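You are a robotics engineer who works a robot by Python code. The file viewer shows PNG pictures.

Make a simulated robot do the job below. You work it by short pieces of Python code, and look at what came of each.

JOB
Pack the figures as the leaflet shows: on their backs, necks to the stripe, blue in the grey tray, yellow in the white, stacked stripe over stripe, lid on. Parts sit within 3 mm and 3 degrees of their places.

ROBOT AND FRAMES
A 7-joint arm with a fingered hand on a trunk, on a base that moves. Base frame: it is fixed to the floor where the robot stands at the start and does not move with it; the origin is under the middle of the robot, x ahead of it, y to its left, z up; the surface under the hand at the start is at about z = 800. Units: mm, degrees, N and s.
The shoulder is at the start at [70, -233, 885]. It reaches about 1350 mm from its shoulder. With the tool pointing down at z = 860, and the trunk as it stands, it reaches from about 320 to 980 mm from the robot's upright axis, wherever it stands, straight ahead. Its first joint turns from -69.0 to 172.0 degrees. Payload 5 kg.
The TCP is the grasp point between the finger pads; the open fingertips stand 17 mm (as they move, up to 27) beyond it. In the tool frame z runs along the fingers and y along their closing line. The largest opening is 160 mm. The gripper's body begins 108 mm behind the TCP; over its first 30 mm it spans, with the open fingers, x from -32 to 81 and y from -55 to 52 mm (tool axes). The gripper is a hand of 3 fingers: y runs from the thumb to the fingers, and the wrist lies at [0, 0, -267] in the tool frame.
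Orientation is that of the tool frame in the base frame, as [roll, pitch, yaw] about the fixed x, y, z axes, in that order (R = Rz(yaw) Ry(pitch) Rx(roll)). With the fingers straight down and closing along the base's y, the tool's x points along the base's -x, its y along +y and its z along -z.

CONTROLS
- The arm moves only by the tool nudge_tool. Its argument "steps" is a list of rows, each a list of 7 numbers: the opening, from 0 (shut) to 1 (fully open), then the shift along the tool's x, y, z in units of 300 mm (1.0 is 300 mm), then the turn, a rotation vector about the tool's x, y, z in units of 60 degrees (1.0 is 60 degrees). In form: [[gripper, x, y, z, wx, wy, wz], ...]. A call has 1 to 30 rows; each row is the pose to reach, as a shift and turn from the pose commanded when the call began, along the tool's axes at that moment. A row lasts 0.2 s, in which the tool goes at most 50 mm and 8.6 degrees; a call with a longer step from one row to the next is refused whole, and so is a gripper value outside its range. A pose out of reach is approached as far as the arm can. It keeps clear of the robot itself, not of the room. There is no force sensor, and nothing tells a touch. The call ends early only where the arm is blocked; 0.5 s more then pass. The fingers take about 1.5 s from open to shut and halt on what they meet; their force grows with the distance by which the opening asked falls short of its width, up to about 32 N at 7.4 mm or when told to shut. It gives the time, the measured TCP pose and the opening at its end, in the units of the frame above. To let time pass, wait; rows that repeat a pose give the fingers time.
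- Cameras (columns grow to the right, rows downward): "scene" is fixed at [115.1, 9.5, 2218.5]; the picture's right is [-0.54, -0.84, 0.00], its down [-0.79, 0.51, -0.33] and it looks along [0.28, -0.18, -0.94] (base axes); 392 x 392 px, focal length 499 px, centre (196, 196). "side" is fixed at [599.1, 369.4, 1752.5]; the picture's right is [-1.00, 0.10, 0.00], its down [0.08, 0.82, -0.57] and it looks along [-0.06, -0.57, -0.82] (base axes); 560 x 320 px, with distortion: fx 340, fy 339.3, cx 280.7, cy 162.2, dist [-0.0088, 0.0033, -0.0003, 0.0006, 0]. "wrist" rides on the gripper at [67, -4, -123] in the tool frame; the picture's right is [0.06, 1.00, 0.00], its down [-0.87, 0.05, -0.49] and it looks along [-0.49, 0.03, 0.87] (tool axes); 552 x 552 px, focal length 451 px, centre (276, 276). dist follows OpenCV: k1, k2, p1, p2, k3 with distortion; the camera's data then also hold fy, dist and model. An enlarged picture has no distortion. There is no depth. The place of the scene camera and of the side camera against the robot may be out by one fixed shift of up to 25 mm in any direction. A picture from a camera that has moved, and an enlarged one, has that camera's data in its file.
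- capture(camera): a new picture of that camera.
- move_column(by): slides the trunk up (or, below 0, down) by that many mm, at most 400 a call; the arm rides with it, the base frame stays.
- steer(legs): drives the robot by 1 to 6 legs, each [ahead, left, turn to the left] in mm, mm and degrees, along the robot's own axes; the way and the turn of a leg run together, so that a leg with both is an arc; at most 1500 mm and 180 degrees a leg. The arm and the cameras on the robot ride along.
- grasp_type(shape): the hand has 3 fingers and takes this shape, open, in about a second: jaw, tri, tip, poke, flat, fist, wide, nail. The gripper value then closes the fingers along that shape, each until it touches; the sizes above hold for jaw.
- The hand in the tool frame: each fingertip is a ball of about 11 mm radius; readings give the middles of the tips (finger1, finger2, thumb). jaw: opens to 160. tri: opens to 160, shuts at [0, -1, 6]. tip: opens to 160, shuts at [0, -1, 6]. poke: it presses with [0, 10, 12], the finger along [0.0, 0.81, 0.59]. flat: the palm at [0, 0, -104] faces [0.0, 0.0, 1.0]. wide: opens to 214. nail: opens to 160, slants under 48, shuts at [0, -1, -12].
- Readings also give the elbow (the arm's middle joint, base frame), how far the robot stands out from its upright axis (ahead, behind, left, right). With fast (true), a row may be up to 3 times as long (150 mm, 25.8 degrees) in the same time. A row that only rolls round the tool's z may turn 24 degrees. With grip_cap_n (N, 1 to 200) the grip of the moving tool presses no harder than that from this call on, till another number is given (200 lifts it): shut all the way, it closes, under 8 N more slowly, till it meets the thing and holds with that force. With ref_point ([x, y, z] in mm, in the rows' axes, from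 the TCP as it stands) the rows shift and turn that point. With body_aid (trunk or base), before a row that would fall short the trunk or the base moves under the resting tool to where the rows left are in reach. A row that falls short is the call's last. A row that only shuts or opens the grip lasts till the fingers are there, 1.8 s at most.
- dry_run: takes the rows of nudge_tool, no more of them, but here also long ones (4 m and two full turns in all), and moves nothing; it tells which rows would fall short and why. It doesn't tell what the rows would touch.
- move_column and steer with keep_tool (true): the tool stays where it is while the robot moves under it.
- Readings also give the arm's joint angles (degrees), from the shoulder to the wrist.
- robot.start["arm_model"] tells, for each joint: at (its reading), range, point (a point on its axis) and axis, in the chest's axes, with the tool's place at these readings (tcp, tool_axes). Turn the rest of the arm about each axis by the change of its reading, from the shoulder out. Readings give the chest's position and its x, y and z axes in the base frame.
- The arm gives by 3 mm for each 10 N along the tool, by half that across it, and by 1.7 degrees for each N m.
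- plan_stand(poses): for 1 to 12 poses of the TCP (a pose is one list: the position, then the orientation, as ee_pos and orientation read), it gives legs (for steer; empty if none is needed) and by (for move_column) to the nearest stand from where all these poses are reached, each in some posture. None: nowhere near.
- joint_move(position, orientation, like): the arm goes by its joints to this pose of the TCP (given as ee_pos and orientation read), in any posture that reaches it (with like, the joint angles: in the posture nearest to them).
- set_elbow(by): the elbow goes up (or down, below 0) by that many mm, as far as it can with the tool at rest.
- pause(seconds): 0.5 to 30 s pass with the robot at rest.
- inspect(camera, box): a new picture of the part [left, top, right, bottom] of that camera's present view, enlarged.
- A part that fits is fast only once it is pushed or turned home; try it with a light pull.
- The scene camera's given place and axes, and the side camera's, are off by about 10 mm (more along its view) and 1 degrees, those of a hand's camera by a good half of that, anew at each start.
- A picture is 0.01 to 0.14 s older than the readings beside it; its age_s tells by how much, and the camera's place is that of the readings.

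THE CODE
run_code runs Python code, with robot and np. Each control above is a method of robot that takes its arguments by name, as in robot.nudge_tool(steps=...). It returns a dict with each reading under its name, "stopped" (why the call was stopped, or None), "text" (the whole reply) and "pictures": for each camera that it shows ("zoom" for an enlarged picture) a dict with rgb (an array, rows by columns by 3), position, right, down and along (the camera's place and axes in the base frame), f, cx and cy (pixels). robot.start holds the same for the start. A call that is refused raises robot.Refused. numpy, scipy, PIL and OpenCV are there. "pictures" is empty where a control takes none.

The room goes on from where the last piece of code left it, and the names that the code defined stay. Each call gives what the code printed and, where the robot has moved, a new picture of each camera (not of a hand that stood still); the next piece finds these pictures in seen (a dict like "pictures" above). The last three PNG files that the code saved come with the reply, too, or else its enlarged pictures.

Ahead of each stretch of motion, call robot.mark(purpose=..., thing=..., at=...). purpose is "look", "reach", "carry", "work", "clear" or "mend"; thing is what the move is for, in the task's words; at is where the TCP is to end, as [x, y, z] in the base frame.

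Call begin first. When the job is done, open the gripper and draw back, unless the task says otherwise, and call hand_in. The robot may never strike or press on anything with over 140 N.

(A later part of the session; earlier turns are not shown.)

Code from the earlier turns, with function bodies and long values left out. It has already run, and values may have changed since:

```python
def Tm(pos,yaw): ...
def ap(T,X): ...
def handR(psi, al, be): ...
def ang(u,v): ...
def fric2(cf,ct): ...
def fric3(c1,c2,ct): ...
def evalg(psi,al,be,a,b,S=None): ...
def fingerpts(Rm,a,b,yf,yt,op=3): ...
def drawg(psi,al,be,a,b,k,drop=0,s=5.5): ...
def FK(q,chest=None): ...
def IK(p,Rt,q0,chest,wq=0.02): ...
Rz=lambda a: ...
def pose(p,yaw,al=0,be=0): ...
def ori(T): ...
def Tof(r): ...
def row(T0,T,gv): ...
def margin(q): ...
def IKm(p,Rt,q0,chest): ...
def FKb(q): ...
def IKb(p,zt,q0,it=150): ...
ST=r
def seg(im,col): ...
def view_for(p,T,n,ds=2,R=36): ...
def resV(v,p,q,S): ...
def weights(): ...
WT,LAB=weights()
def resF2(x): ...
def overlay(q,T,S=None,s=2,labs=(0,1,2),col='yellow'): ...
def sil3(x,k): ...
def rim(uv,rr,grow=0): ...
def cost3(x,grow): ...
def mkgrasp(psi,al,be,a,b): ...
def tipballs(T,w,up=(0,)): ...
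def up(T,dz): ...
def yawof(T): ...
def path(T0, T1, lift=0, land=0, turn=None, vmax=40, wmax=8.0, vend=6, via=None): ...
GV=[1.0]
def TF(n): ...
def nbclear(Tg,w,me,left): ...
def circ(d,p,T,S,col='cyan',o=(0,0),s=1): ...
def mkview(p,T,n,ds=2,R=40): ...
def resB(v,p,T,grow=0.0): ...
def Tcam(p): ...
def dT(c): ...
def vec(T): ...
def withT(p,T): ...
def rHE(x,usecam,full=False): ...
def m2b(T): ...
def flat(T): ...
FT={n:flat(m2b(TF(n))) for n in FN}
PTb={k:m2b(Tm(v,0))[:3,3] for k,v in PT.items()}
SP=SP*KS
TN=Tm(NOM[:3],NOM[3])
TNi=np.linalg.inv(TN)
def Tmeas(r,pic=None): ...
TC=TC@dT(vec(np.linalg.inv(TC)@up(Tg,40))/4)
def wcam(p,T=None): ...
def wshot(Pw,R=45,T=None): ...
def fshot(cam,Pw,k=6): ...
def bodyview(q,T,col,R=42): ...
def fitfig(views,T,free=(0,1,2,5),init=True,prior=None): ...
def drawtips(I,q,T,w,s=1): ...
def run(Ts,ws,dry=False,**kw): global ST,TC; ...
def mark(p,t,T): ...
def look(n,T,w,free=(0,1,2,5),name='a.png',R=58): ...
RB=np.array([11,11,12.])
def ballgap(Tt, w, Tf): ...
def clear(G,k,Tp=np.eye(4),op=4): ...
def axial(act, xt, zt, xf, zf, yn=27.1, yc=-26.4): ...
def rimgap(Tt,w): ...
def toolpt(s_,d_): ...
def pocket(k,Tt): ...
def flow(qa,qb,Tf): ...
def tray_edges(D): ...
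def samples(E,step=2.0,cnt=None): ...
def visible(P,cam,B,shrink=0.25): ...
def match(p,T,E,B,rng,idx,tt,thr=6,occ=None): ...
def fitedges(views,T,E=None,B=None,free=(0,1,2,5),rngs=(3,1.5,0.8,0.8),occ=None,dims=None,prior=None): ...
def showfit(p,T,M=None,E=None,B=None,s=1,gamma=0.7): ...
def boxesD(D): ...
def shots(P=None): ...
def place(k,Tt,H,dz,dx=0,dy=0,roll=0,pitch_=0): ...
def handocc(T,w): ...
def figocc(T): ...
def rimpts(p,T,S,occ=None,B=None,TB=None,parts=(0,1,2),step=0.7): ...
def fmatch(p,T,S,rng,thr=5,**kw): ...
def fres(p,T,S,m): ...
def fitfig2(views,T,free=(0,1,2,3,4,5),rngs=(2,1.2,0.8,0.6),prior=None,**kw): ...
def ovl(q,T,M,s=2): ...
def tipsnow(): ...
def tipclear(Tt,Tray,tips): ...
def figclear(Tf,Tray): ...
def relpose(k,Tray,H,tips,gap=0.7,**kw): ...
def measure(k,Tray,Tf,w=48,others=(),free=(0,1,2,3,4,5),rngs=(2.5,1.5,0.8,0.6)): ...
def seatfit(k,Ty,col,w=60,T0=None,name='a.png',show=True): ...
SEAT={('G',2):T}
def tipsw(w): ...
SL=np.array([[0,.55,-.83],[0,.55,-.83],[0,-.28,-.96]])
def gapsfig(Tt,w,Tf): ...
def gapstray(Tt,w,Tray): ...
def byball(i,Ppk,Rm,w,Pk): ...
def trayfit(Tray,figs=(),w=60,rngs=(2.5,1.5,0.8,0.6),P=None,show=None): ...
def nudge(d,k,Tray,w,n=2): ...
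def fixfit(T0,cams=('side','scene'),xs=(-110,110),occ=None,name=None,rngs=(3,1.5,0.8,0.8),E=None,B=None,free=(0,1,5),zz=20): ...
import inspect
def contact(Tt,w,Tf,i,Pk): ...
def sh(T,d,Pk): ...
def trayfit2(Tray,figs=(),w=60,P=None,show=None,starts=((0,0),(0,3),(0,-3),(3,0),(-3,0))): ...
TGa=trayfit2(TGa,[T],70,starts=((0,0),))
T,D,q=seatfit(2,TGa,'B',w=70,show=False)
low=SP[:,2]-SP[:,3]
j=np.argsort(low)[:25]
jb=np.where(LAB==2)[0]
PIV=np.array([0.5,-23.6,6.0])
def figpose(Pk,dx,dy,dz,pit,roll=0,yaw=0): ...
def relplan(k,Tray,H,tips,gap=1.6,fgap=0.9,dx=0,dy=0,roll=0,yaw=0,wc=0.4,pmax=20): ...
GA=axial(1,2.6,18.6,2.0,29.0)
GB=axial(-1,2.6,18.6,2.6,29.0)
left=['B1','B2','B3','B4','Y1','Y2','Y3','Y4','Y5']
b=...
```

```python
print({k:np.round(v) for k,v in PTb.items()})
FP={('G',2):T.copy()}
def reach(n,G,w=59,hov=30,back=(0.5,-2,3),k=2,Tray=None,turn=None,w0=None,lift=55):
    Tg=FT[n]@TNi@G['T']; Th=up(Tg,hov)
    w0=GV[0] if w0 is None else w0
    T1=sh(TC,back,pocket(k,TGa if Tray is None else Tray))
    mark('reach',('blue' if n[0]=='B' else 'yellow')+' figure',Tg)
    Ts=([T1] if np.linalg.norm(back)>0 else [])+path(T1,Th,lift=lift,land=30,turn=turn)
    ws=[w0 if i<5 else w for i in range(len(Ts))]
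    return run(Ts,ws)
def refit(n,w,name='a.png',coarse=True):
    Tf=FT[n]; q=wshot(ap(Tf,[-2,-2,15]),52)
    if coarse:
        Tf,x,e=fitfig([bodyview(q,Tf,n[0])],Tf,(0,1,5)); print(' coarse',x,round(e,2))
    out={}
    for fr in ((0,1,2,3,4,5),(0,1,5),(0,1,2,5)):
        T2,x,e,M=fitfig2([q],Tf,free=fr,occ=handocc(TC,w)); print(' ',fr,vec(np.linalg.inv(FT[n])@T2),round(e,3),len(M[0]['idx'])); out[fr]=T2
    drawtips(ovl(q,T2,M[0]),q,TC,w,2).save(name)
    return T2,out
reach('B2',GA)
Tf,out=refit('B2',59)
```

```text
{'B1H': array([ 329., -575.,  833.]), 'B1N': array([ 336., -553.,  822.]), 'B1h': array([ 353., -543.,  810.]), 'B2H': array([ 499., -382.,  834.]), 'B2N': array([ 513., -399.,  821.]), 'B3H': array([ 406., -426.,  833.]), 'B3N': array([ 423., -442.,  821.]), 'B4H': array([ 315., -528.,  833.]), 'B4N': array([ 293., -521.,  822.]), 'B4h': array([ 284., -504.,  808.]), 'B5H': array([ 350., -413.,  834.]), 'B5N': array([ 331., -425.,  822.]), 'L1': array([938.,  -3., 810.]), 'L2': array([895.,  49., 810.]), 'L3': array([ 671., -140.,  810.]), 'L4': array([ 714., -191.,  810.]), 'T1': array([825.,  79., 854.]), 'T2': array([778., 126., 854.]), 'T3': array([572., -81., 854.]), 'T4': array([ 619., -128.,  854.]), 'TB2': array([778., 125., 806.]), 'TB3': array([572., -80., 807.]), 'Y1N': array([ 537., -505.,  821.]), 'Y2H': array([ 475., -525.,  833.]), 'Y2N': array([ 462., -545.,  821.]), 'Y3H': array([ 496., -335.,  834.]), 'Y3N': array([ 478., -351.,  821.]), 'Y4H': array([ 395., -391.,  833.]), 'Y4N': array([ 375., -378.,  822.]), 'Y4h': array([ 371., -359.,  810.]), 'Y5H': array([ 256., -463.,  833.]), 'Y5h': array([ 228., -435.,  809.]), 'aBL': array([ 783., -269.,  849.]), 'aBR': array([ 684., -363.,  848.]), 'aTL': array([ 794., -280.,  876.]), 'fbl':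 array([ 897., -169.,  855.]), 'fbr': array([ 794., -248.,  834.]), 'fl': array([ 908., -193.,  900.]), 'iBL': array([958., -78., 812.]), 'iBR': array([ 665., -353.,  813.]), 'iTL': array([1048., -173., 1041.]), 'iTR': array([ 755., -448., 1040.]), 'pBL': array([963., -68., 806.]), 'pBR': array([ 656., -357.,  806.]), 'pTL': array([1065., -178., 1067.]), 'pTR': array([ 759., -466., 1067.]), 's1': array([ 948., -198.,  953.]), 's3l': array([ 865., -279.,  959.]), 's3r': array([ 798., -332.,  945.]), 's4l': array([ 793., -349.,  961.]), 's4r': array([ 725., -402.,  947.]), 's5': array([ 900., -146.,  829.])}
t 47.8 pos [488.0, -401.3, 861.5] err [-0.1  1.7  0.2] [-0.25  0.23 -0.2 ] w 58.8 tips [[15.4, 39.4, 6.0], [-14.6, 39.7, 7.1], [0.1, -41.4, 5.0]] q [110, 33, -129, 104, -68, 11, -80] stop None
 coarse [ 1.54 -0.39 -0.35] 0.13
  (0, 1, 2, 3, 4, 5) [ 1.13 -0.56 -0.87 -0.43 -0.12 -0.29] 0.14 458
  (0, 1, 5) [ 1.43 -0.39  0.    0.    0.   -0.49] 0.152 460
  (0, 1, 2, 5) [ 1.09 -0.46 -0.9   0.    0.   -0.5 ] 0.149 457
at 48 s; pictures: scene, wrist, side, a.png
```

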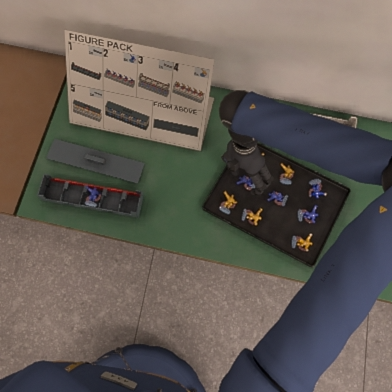

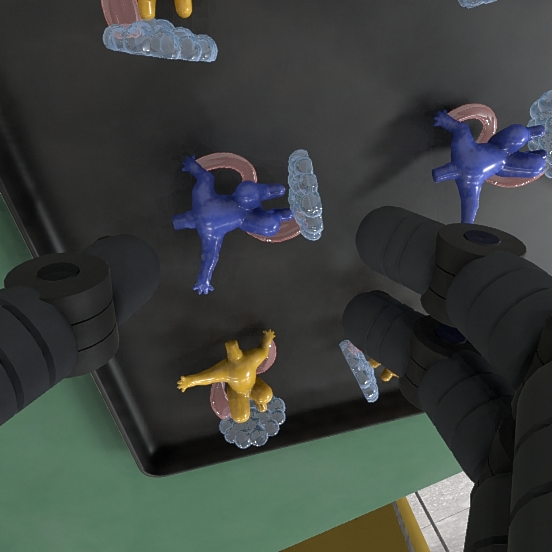

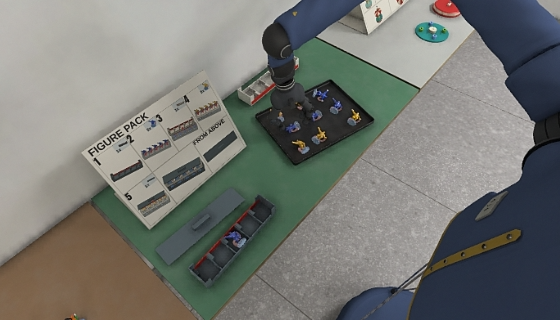

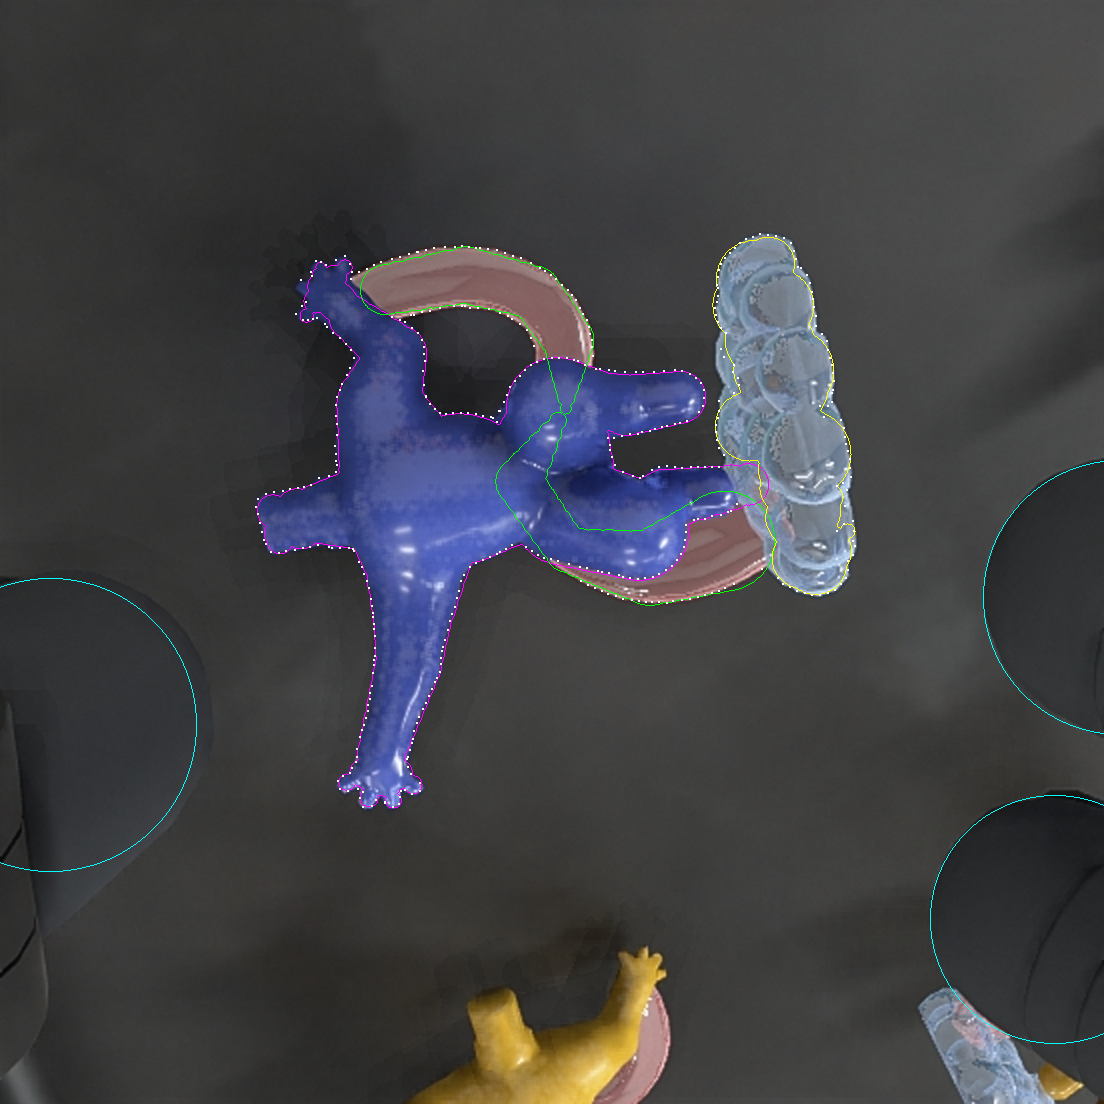

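```python
FT['B2']=Tf
def descend(n,G,w=59):
    Tg=FT[n]@TNi@G['T']; T0=TC.copy()
    Ts=path(T0,Tg,lift=0,land=18,vmax=14,vend=5)
    return run(Ts,w)
def inhand(Tf,w,act=0):
    tp=tipsnow() if w is None else tipsw(w)
    P=ap(TN@np.linalg.inv(Tf)@TC,tp); print(' tips in figure frame',P.round(1).tolist()); return P
descend('B2',GA)
Tf,out=refit('B2',59,coarse=False)
for k_,v in out.items(): inhand(v,59)
```

```text
t 49.0 pos [487.2, -403.0, 829.5] err [-0.8  1.2 -0.9] [-0.05  0.13 -0.22] w 58.8 tips [[15.4, 39.4, 6.0], [-14.6, 39.7, 7.1], [0.1, -41.4, 5.0]] q [107, 33, -129, 103, -67, 9, -80] stop None
  (0, 1, 2, 3, 4, 5) [ 0.05  0.62  0.45 -0.7  -0.22  0.3 ] 0.152 433
  (0, 1, 5) [-0.21  0.74  0.    0.    0.   -0.11] 0.154 434
  (0, 1, 2, 5) [ 0.01  0.77  0.47  0.    0.   -0.08] 0.153 434
 tips in figure frame [[1.1, -41.1, 28.4], [-28.2, -34.9, 28.6], [3.2, 41.0, 18.2]]
 tips in figure frame [[1.6, -41.0, 29.4], [-27.8, -34.9, 29.4], [3.2, 41.0, 18.2]]
 tips in figure frame [[1.4, -41.0, 29.0], [-28.0, -34.9, 29.0], [3.0, 41.0, 17.7]]
at 49 s; pictures: scene, wrist, side, a.png
```

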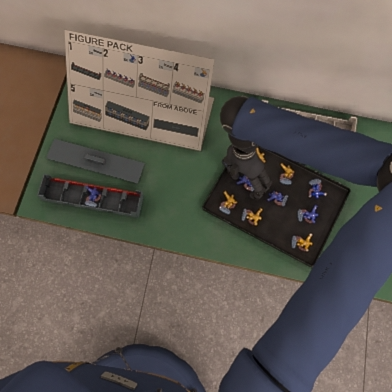

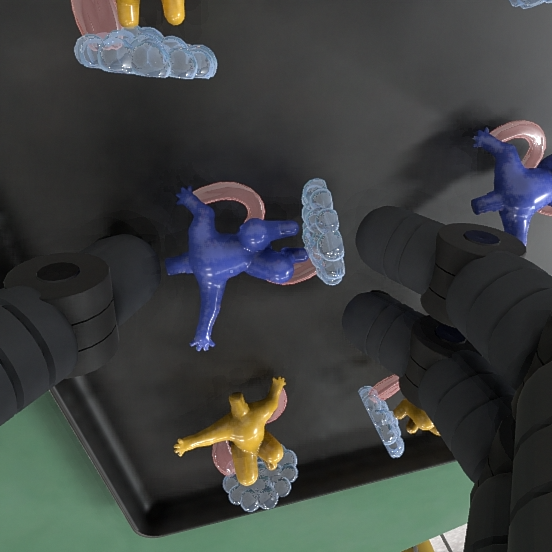

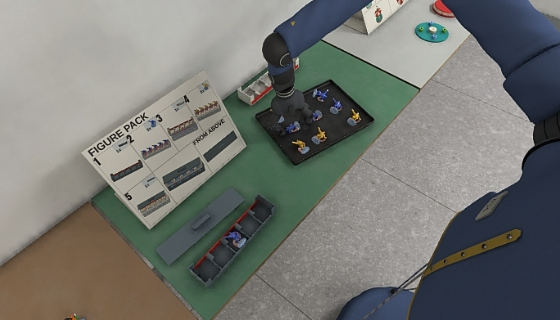

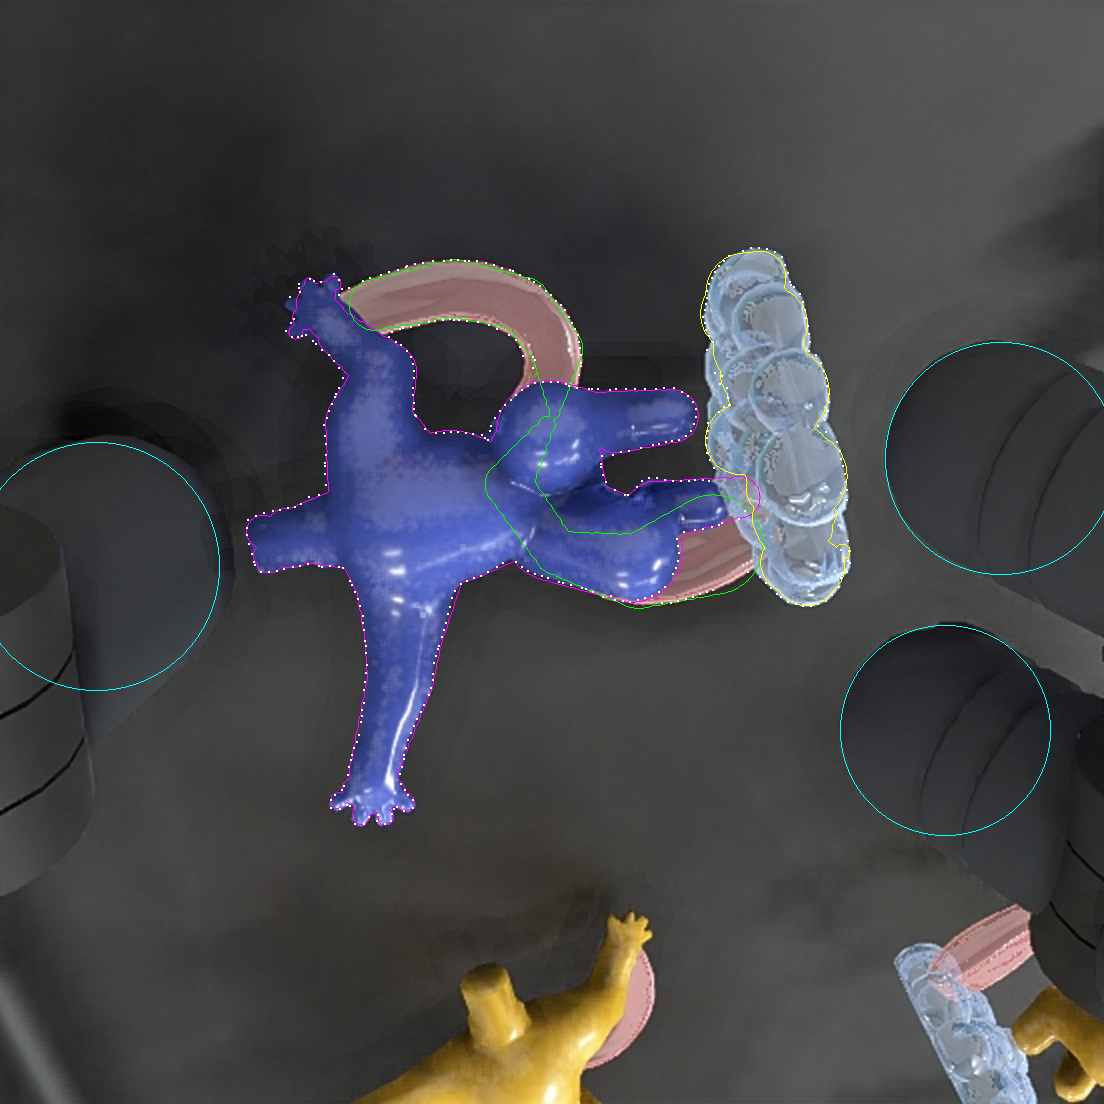

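```python
FT['B2']=Tf
def hold(Tf,name='a.png',rngs=(2,1.2,0.8,0.6),**kw):
    q=wshot(ap(Tf,[-2,-2,15]),52); w=ST['width']
    T2,x,e,M=fitfig2([q],Tf,occ=handocc(TC,w),rngs=rngs,**kw); print(' held: change',x,round(e,3),len(M[0]['idx'])); inhand(T2,None)
    drawtips(ovl(q,T2,M[0]),q,TC,w,2).save(name); return T2
run([TC.copy()]*2,45,grip_cap_n=2.5)
Tf=hold(Tf)
```

```text
t 49.9 pos [487.2, -403.0, 829.5] err [-0.8  1.2 -0.9] [-0.05  0.13 -0.22] w 48.7 tips [[15.5, 36.5, 5.5], [-14.8, 32.7, 6.4], [0.3, -34.6, 4.7]] q [107, 33, -129, 103, -67, 9, -80] stop None
 held: change [-0.27 -2.15  0.57  0.56 -0.5   0.79] 0.157 400
 tips in figure frame [[2.1, -36.1, 28.3], [-26.4, -26.0, 27.9], [2.8, 37.0, 17.7]]
at 50 s; pictures: scene, wrist, side, a.png
```

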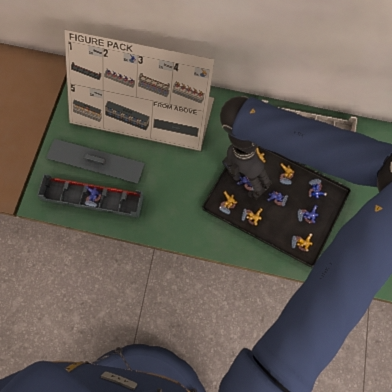

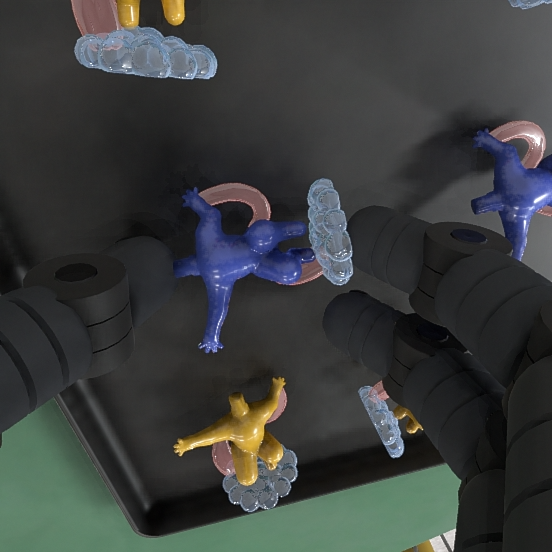

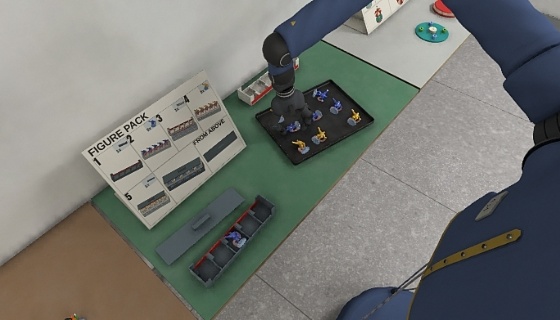

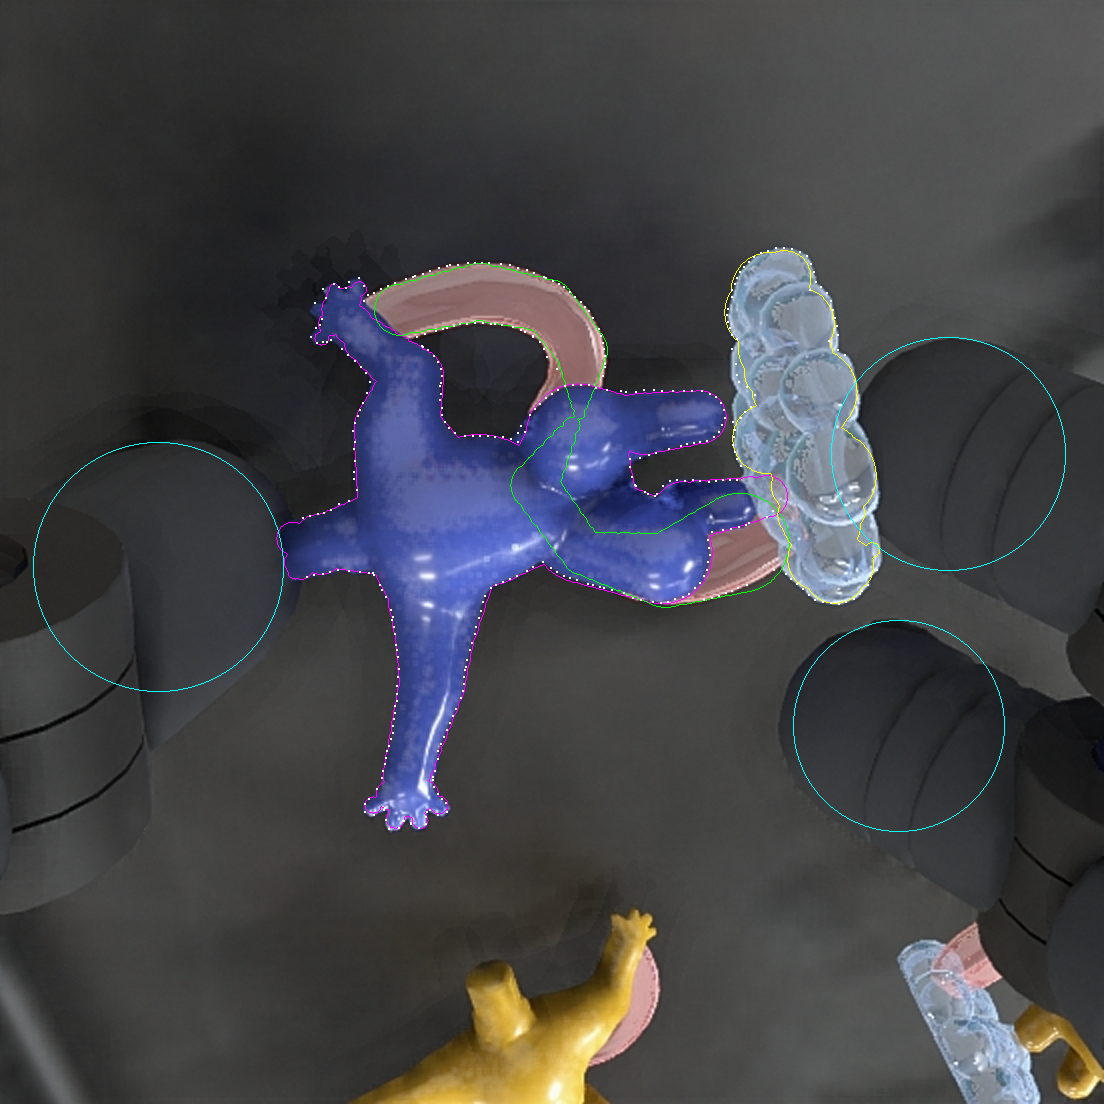

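```python
H=np.linalg.inv(TC)@Tf
b=relplan(3,TGa,H,tipsnow()); print(np.round(b[:4],1),tipclear(b[4],TGa,tipsnow()))
mark('carry','blue figure',b[4])
T0=TC.copy(); run([up(T0,d) for d in (2,6,12,20)],45)
Tf=hold(TC@H); H2=np.linalg.inv(TC)@Tf
```

```text
[ 9.3 10.   5.9  8.4] [1.83 1.8  1.79]
t 51.2 pos [487.6, -402.8, 849.0] err [-0.4  1.4 -1.4] [-0.05  0.13 -0.22] w 48.7 tips [[15.5, 36.5, 5.5], [-14.8, 32.7, 6.4], [0.3, -34.6, 4.7]] q [109, 34, -128, 103, -68, 10, -80] stop None
 held: change [-0.   -0.01 -0.21  0.22  0.29  0.1 ] 0.159 403
 tips in figure frame [[2.0, -36.1, 28.6], [-26.5, -25.9, 28.1], [2.9, 37.0, 17.8]]
at 51 s; pictures: scene, wrist, side, a.png
```

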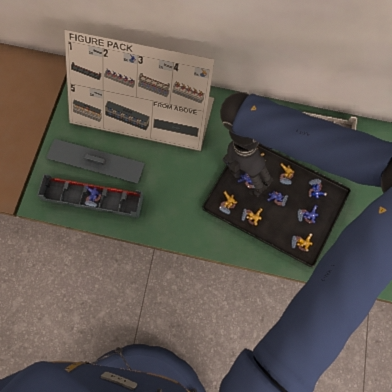

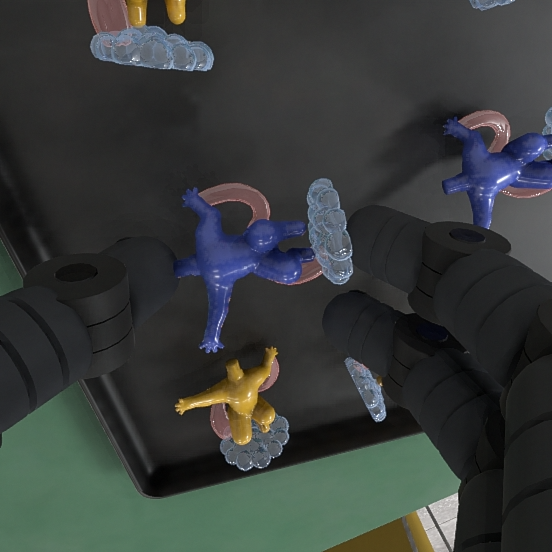

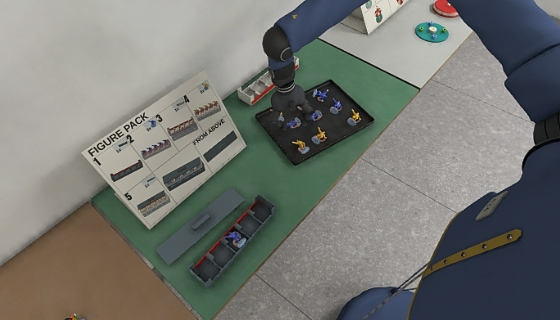

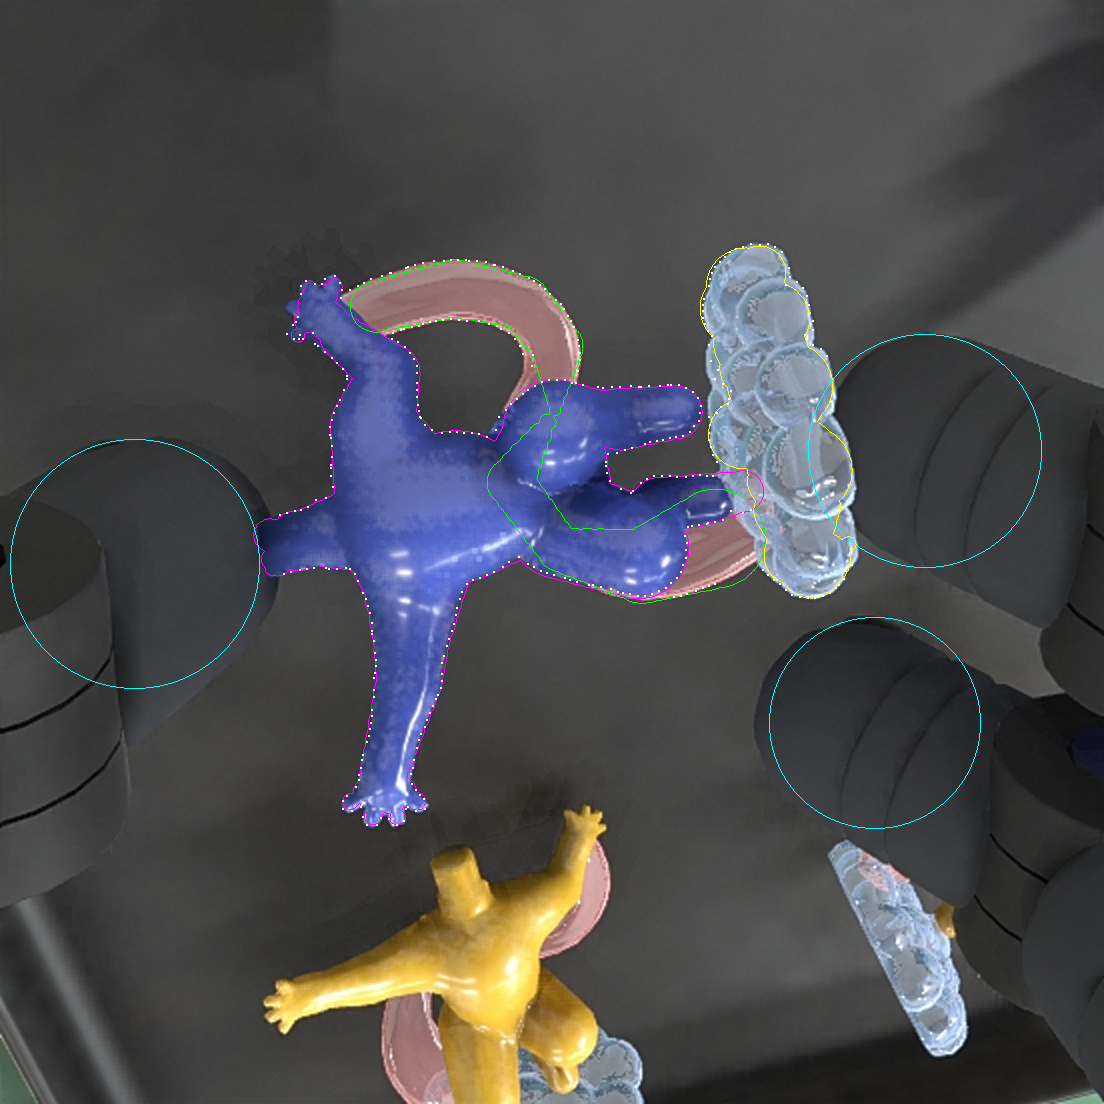

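```python
H=H2
def carry(k,Tray,H,hov=18,lift=45,land=45,turn=None,**kw):
    b=relplan(k,Tray,H,tipsnow(),**kw); Th=up(b[4],hov)
    run(path(TC,Th,lift=lift,land=land,turn=turn,vmax=38),45); return b
def inpocket(k,Tray,Tf):
    C=Tm(PIV,0); return vec(np.linalg.inv(pocket(k,Tray)@C)@Tf@TNi@C)
b=carry(3,TGa,H)
TGa=trayfit2(TGa,[TC@H,FP[('G',2)]],ST['width'],show='b.png')
Tf=hold(TC@H); H=np.linalg.inv(TC)@Tf
print(inpocket(3,TGa,Tf))
```

```text
t 54.7 pos [664.1, -40.5, 861.4] err [-2.2  3.5 -2.8] [-0.16  0.03 -0.3 ] w 48.7 tips [[15.5, 36.5, 5.5], [-14.8, 32.7, 6.4], [0.3, -34.6, 4.7]] q [99, 10, -108, 108, -70, 2, 22] stop None
 tray [ 1.05  0.7   0.17  0.81  0.06 -0.17] 0.06 [1123, 864, 881, 1123, 907]
 held: change [ 0.    0.03 -0.16 -0.04 -0.12 -0.02] 0.166 415
 tips in figure frame [[2.0, -36.1, 28.8], [-26.4, -26.0, 28.3], [2.9, 37.0, 18.0]]
[-0.99 -0.24 24.09  9.13 -0.15  0.14]
at 55 s; pictures: scene, wrist, side, b.png, a.png
```

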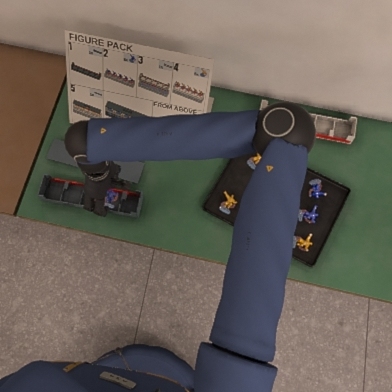

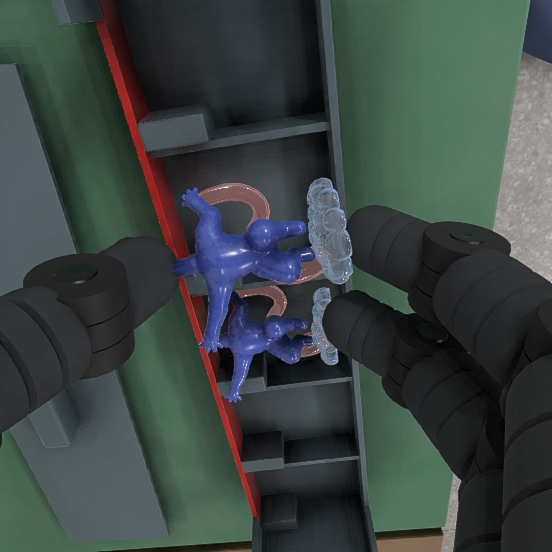

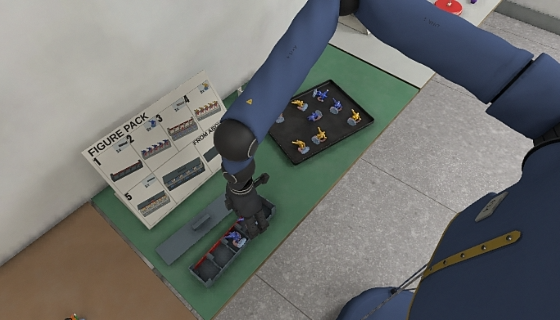

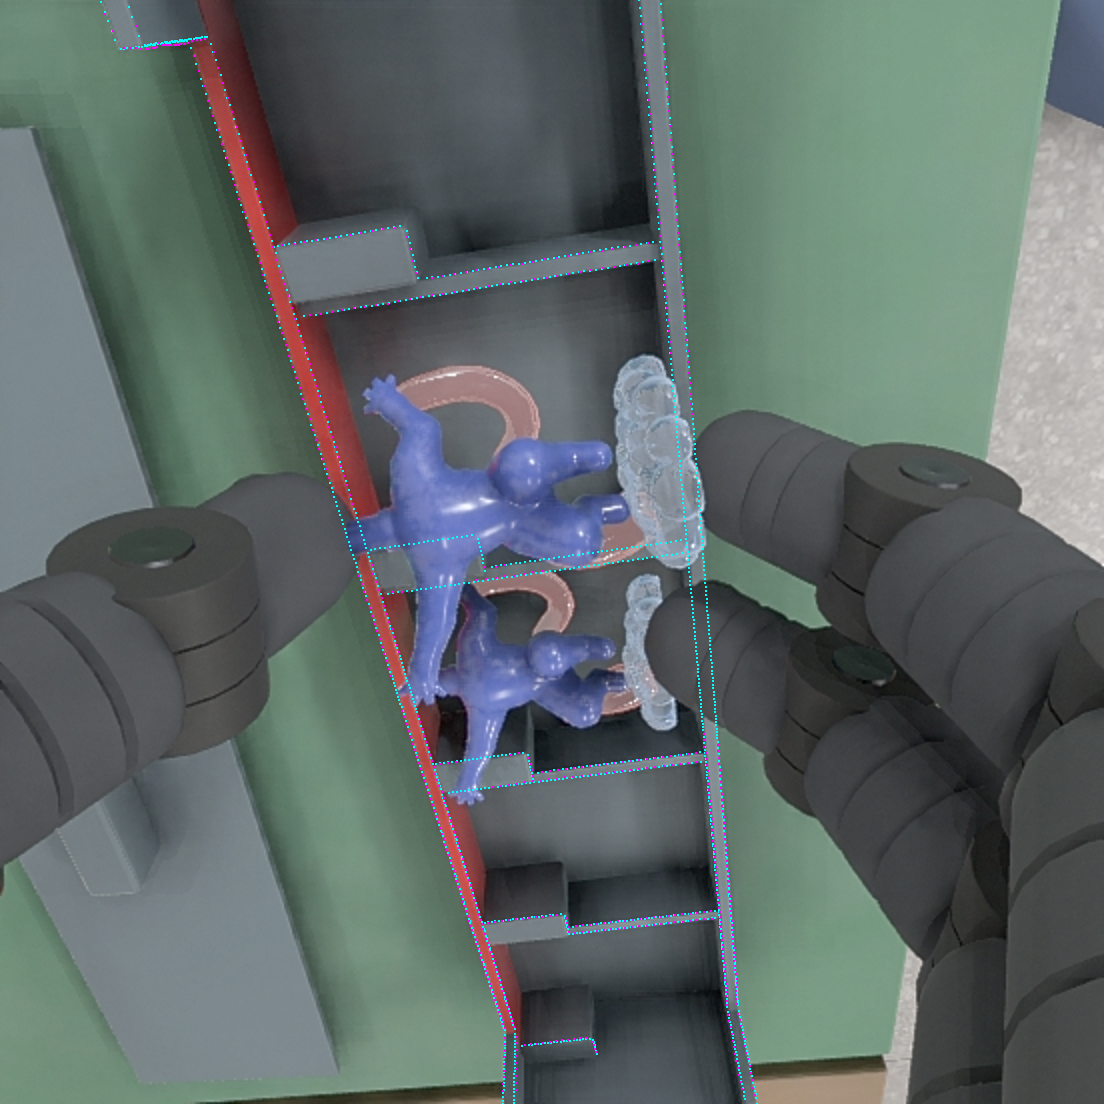

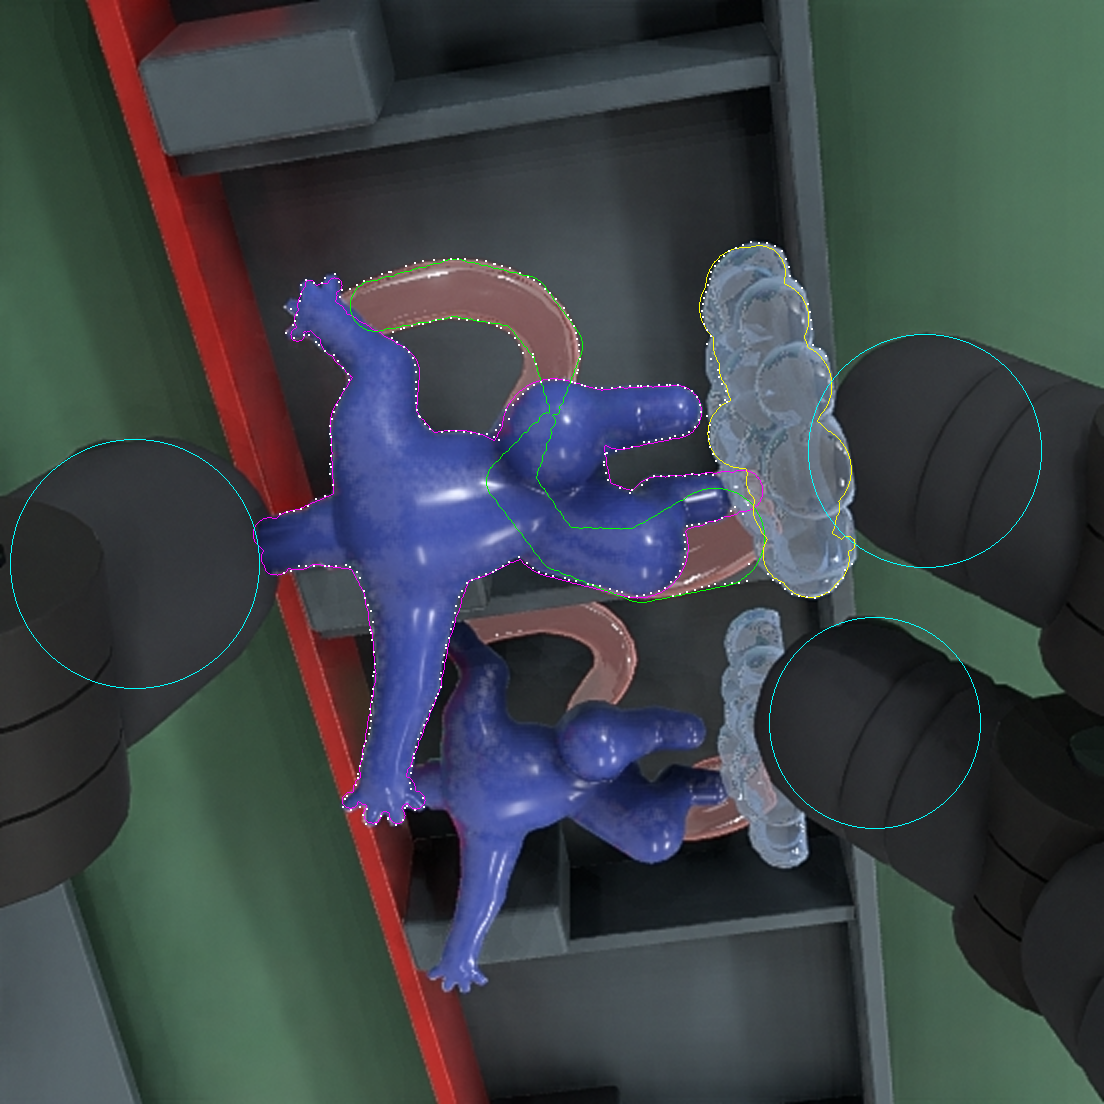

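```python
def gapsnow(Tt,Tf,tips):
    Pb=ap(TN@np.linalg.inv(Tf)@Tt,np.stack([tips+SL*b for b in (0,7,14,21)]))
    return (np.linalg.norm(Pb[:,:,None]-SP[:,:3],axis=-1)-SP[:,3]).min((0,2))-RB
b=relplan(3,TGa,H,tipsnow(),gap=1.5,dx=-0.5,dy=-0.3,yaw=-1.5); print(np.round(b[:4],1),tipclear(b[4],TGa,tipsnow()),figclear(b[5],TGa),gapsnow(b[4],FP[('G',2)],tipsnow()))
run(path(TC,b[4],land=12,vmax=9,vend=4),45)
TGa=trayfit2(TGa,[TC@H,FP[('G',2)]],ST['width'],starts=((0,0),))
Tf=hold(TC@H); H=np.linalg.inv(TC)@Tf
print(inpocket(3,TGa,Tf),tipclear(TC,TGa,tipsnow()),figclear(Tf,TGa))
```

```text
[ 8.7 10.   5.5  8. ] [2.11 1.8  1.62] 2.438172207326514 [34.34  6.63 38.4 ]
t 55.7 pos [663.4, -42.2, 842.8] err [-1.9  2.4 -3.5] [-0.07 -0.03 -0.09] w 48.7 tips [[15.5, 36.5, 5.5], [-14.8, 32.7, 6.4], [0.3, -34.6, 4.7]] q [98, 10, -110, 108, -68, 0, 24] stop None
 tray [-0.83 -0.58  0.34  0.04 -0.02  0.25] 0.05 [1053]
 held: change [ 0.11  0.05  0.29 -0.42 -0.16  0.29] 0.157 407
 tips in figure frame [[1.8, -36.2, 28.2], [-26.7, -25.9, 27.9], [3.0, 37.0, 18.0]]
[ 0.47 -0.12  5.88  9.52 -0.25 -1.47] [1.64 1.47 1.23] 2.6936104645695504
at 56 s; pictures: scene, wrist, side, a.png
```

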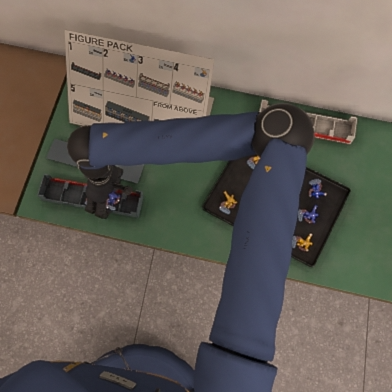

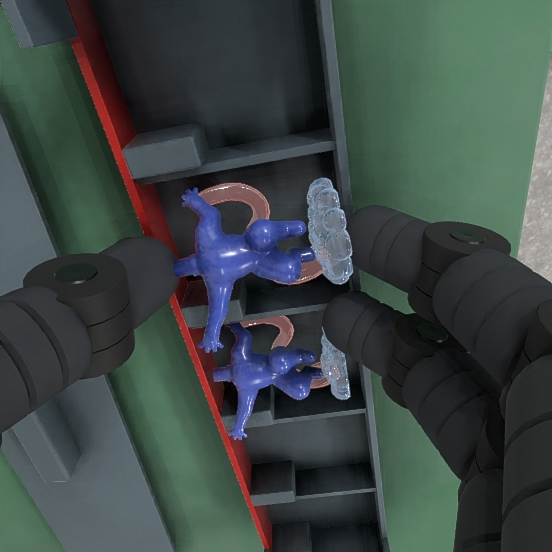

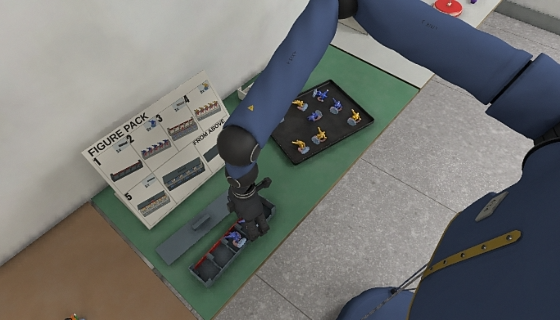

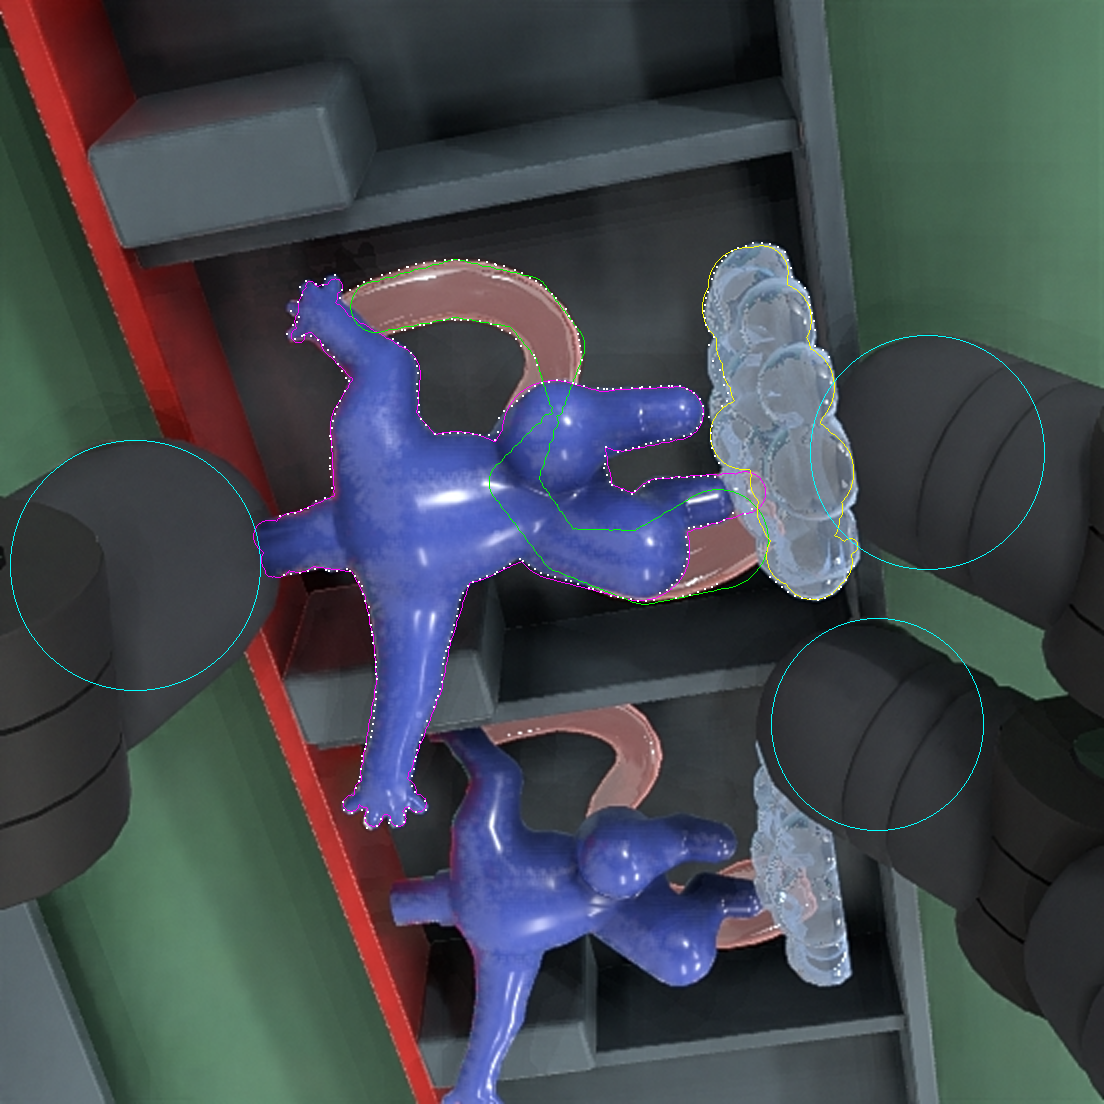

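```python
REL=[]; rel=inpocket(3,TGa,Tf)
mark('clear','blue figure',TC)
run([TC.copy()]*2,60)
TGa=trayfit2(TGa,[TC@H,FP[('G',2)]],60,starts=((0,0),))
T,D,q=seatfit(3,TGa,'B',w=60); FP[('G',3)]=T; REL.append(('A',rel,inpocket(3,TGa,T),D)); print(REL[-1])
```

```text
t 57.0 pos [663.3, -42.2, 843.0] err [-2.   2.4 -3.3] [-0.07 -0.03 -0.09] w 59.7 tips [[15.4, 39.8, 6.4], [-14.5, 39.4, 6.1], [0.2, -42.0, 4.4]] q [98, 10, -110, 108, -68, 0, 24] stop None
 tray [-0.28 -0.   -0.32 -0.02 -0.01 -0.01] 0.05 [1161]
 pocket 3 (0, 1, 2, 3, 4, 5) [ 2.62  1.69 -0.14 -0.84 -0.29 -3.66] 0.143 401
 pocket 3 (0, 1, 2, 5) [ 2.49  1.72 -0.39 -0.    0.   -4.09] 0.15 401
 pocket 3 (0, 1, 5) [ 2.95  1.53  0.65 -0.    0.   -4.1 ] 0.167 395
('A', array([ 0.47, -0.12,  5.88,  9.52, -0.25, -1.47]), array([ 1.56,  1.76,  0.65, -0.  ,  0.  , -4.1 ]), array([ 2.95,  1.53,  0.65, -0.  ,  0.  , -4.1 ]))
at 57 s; pictures: scene, wrist, side, a.png
```

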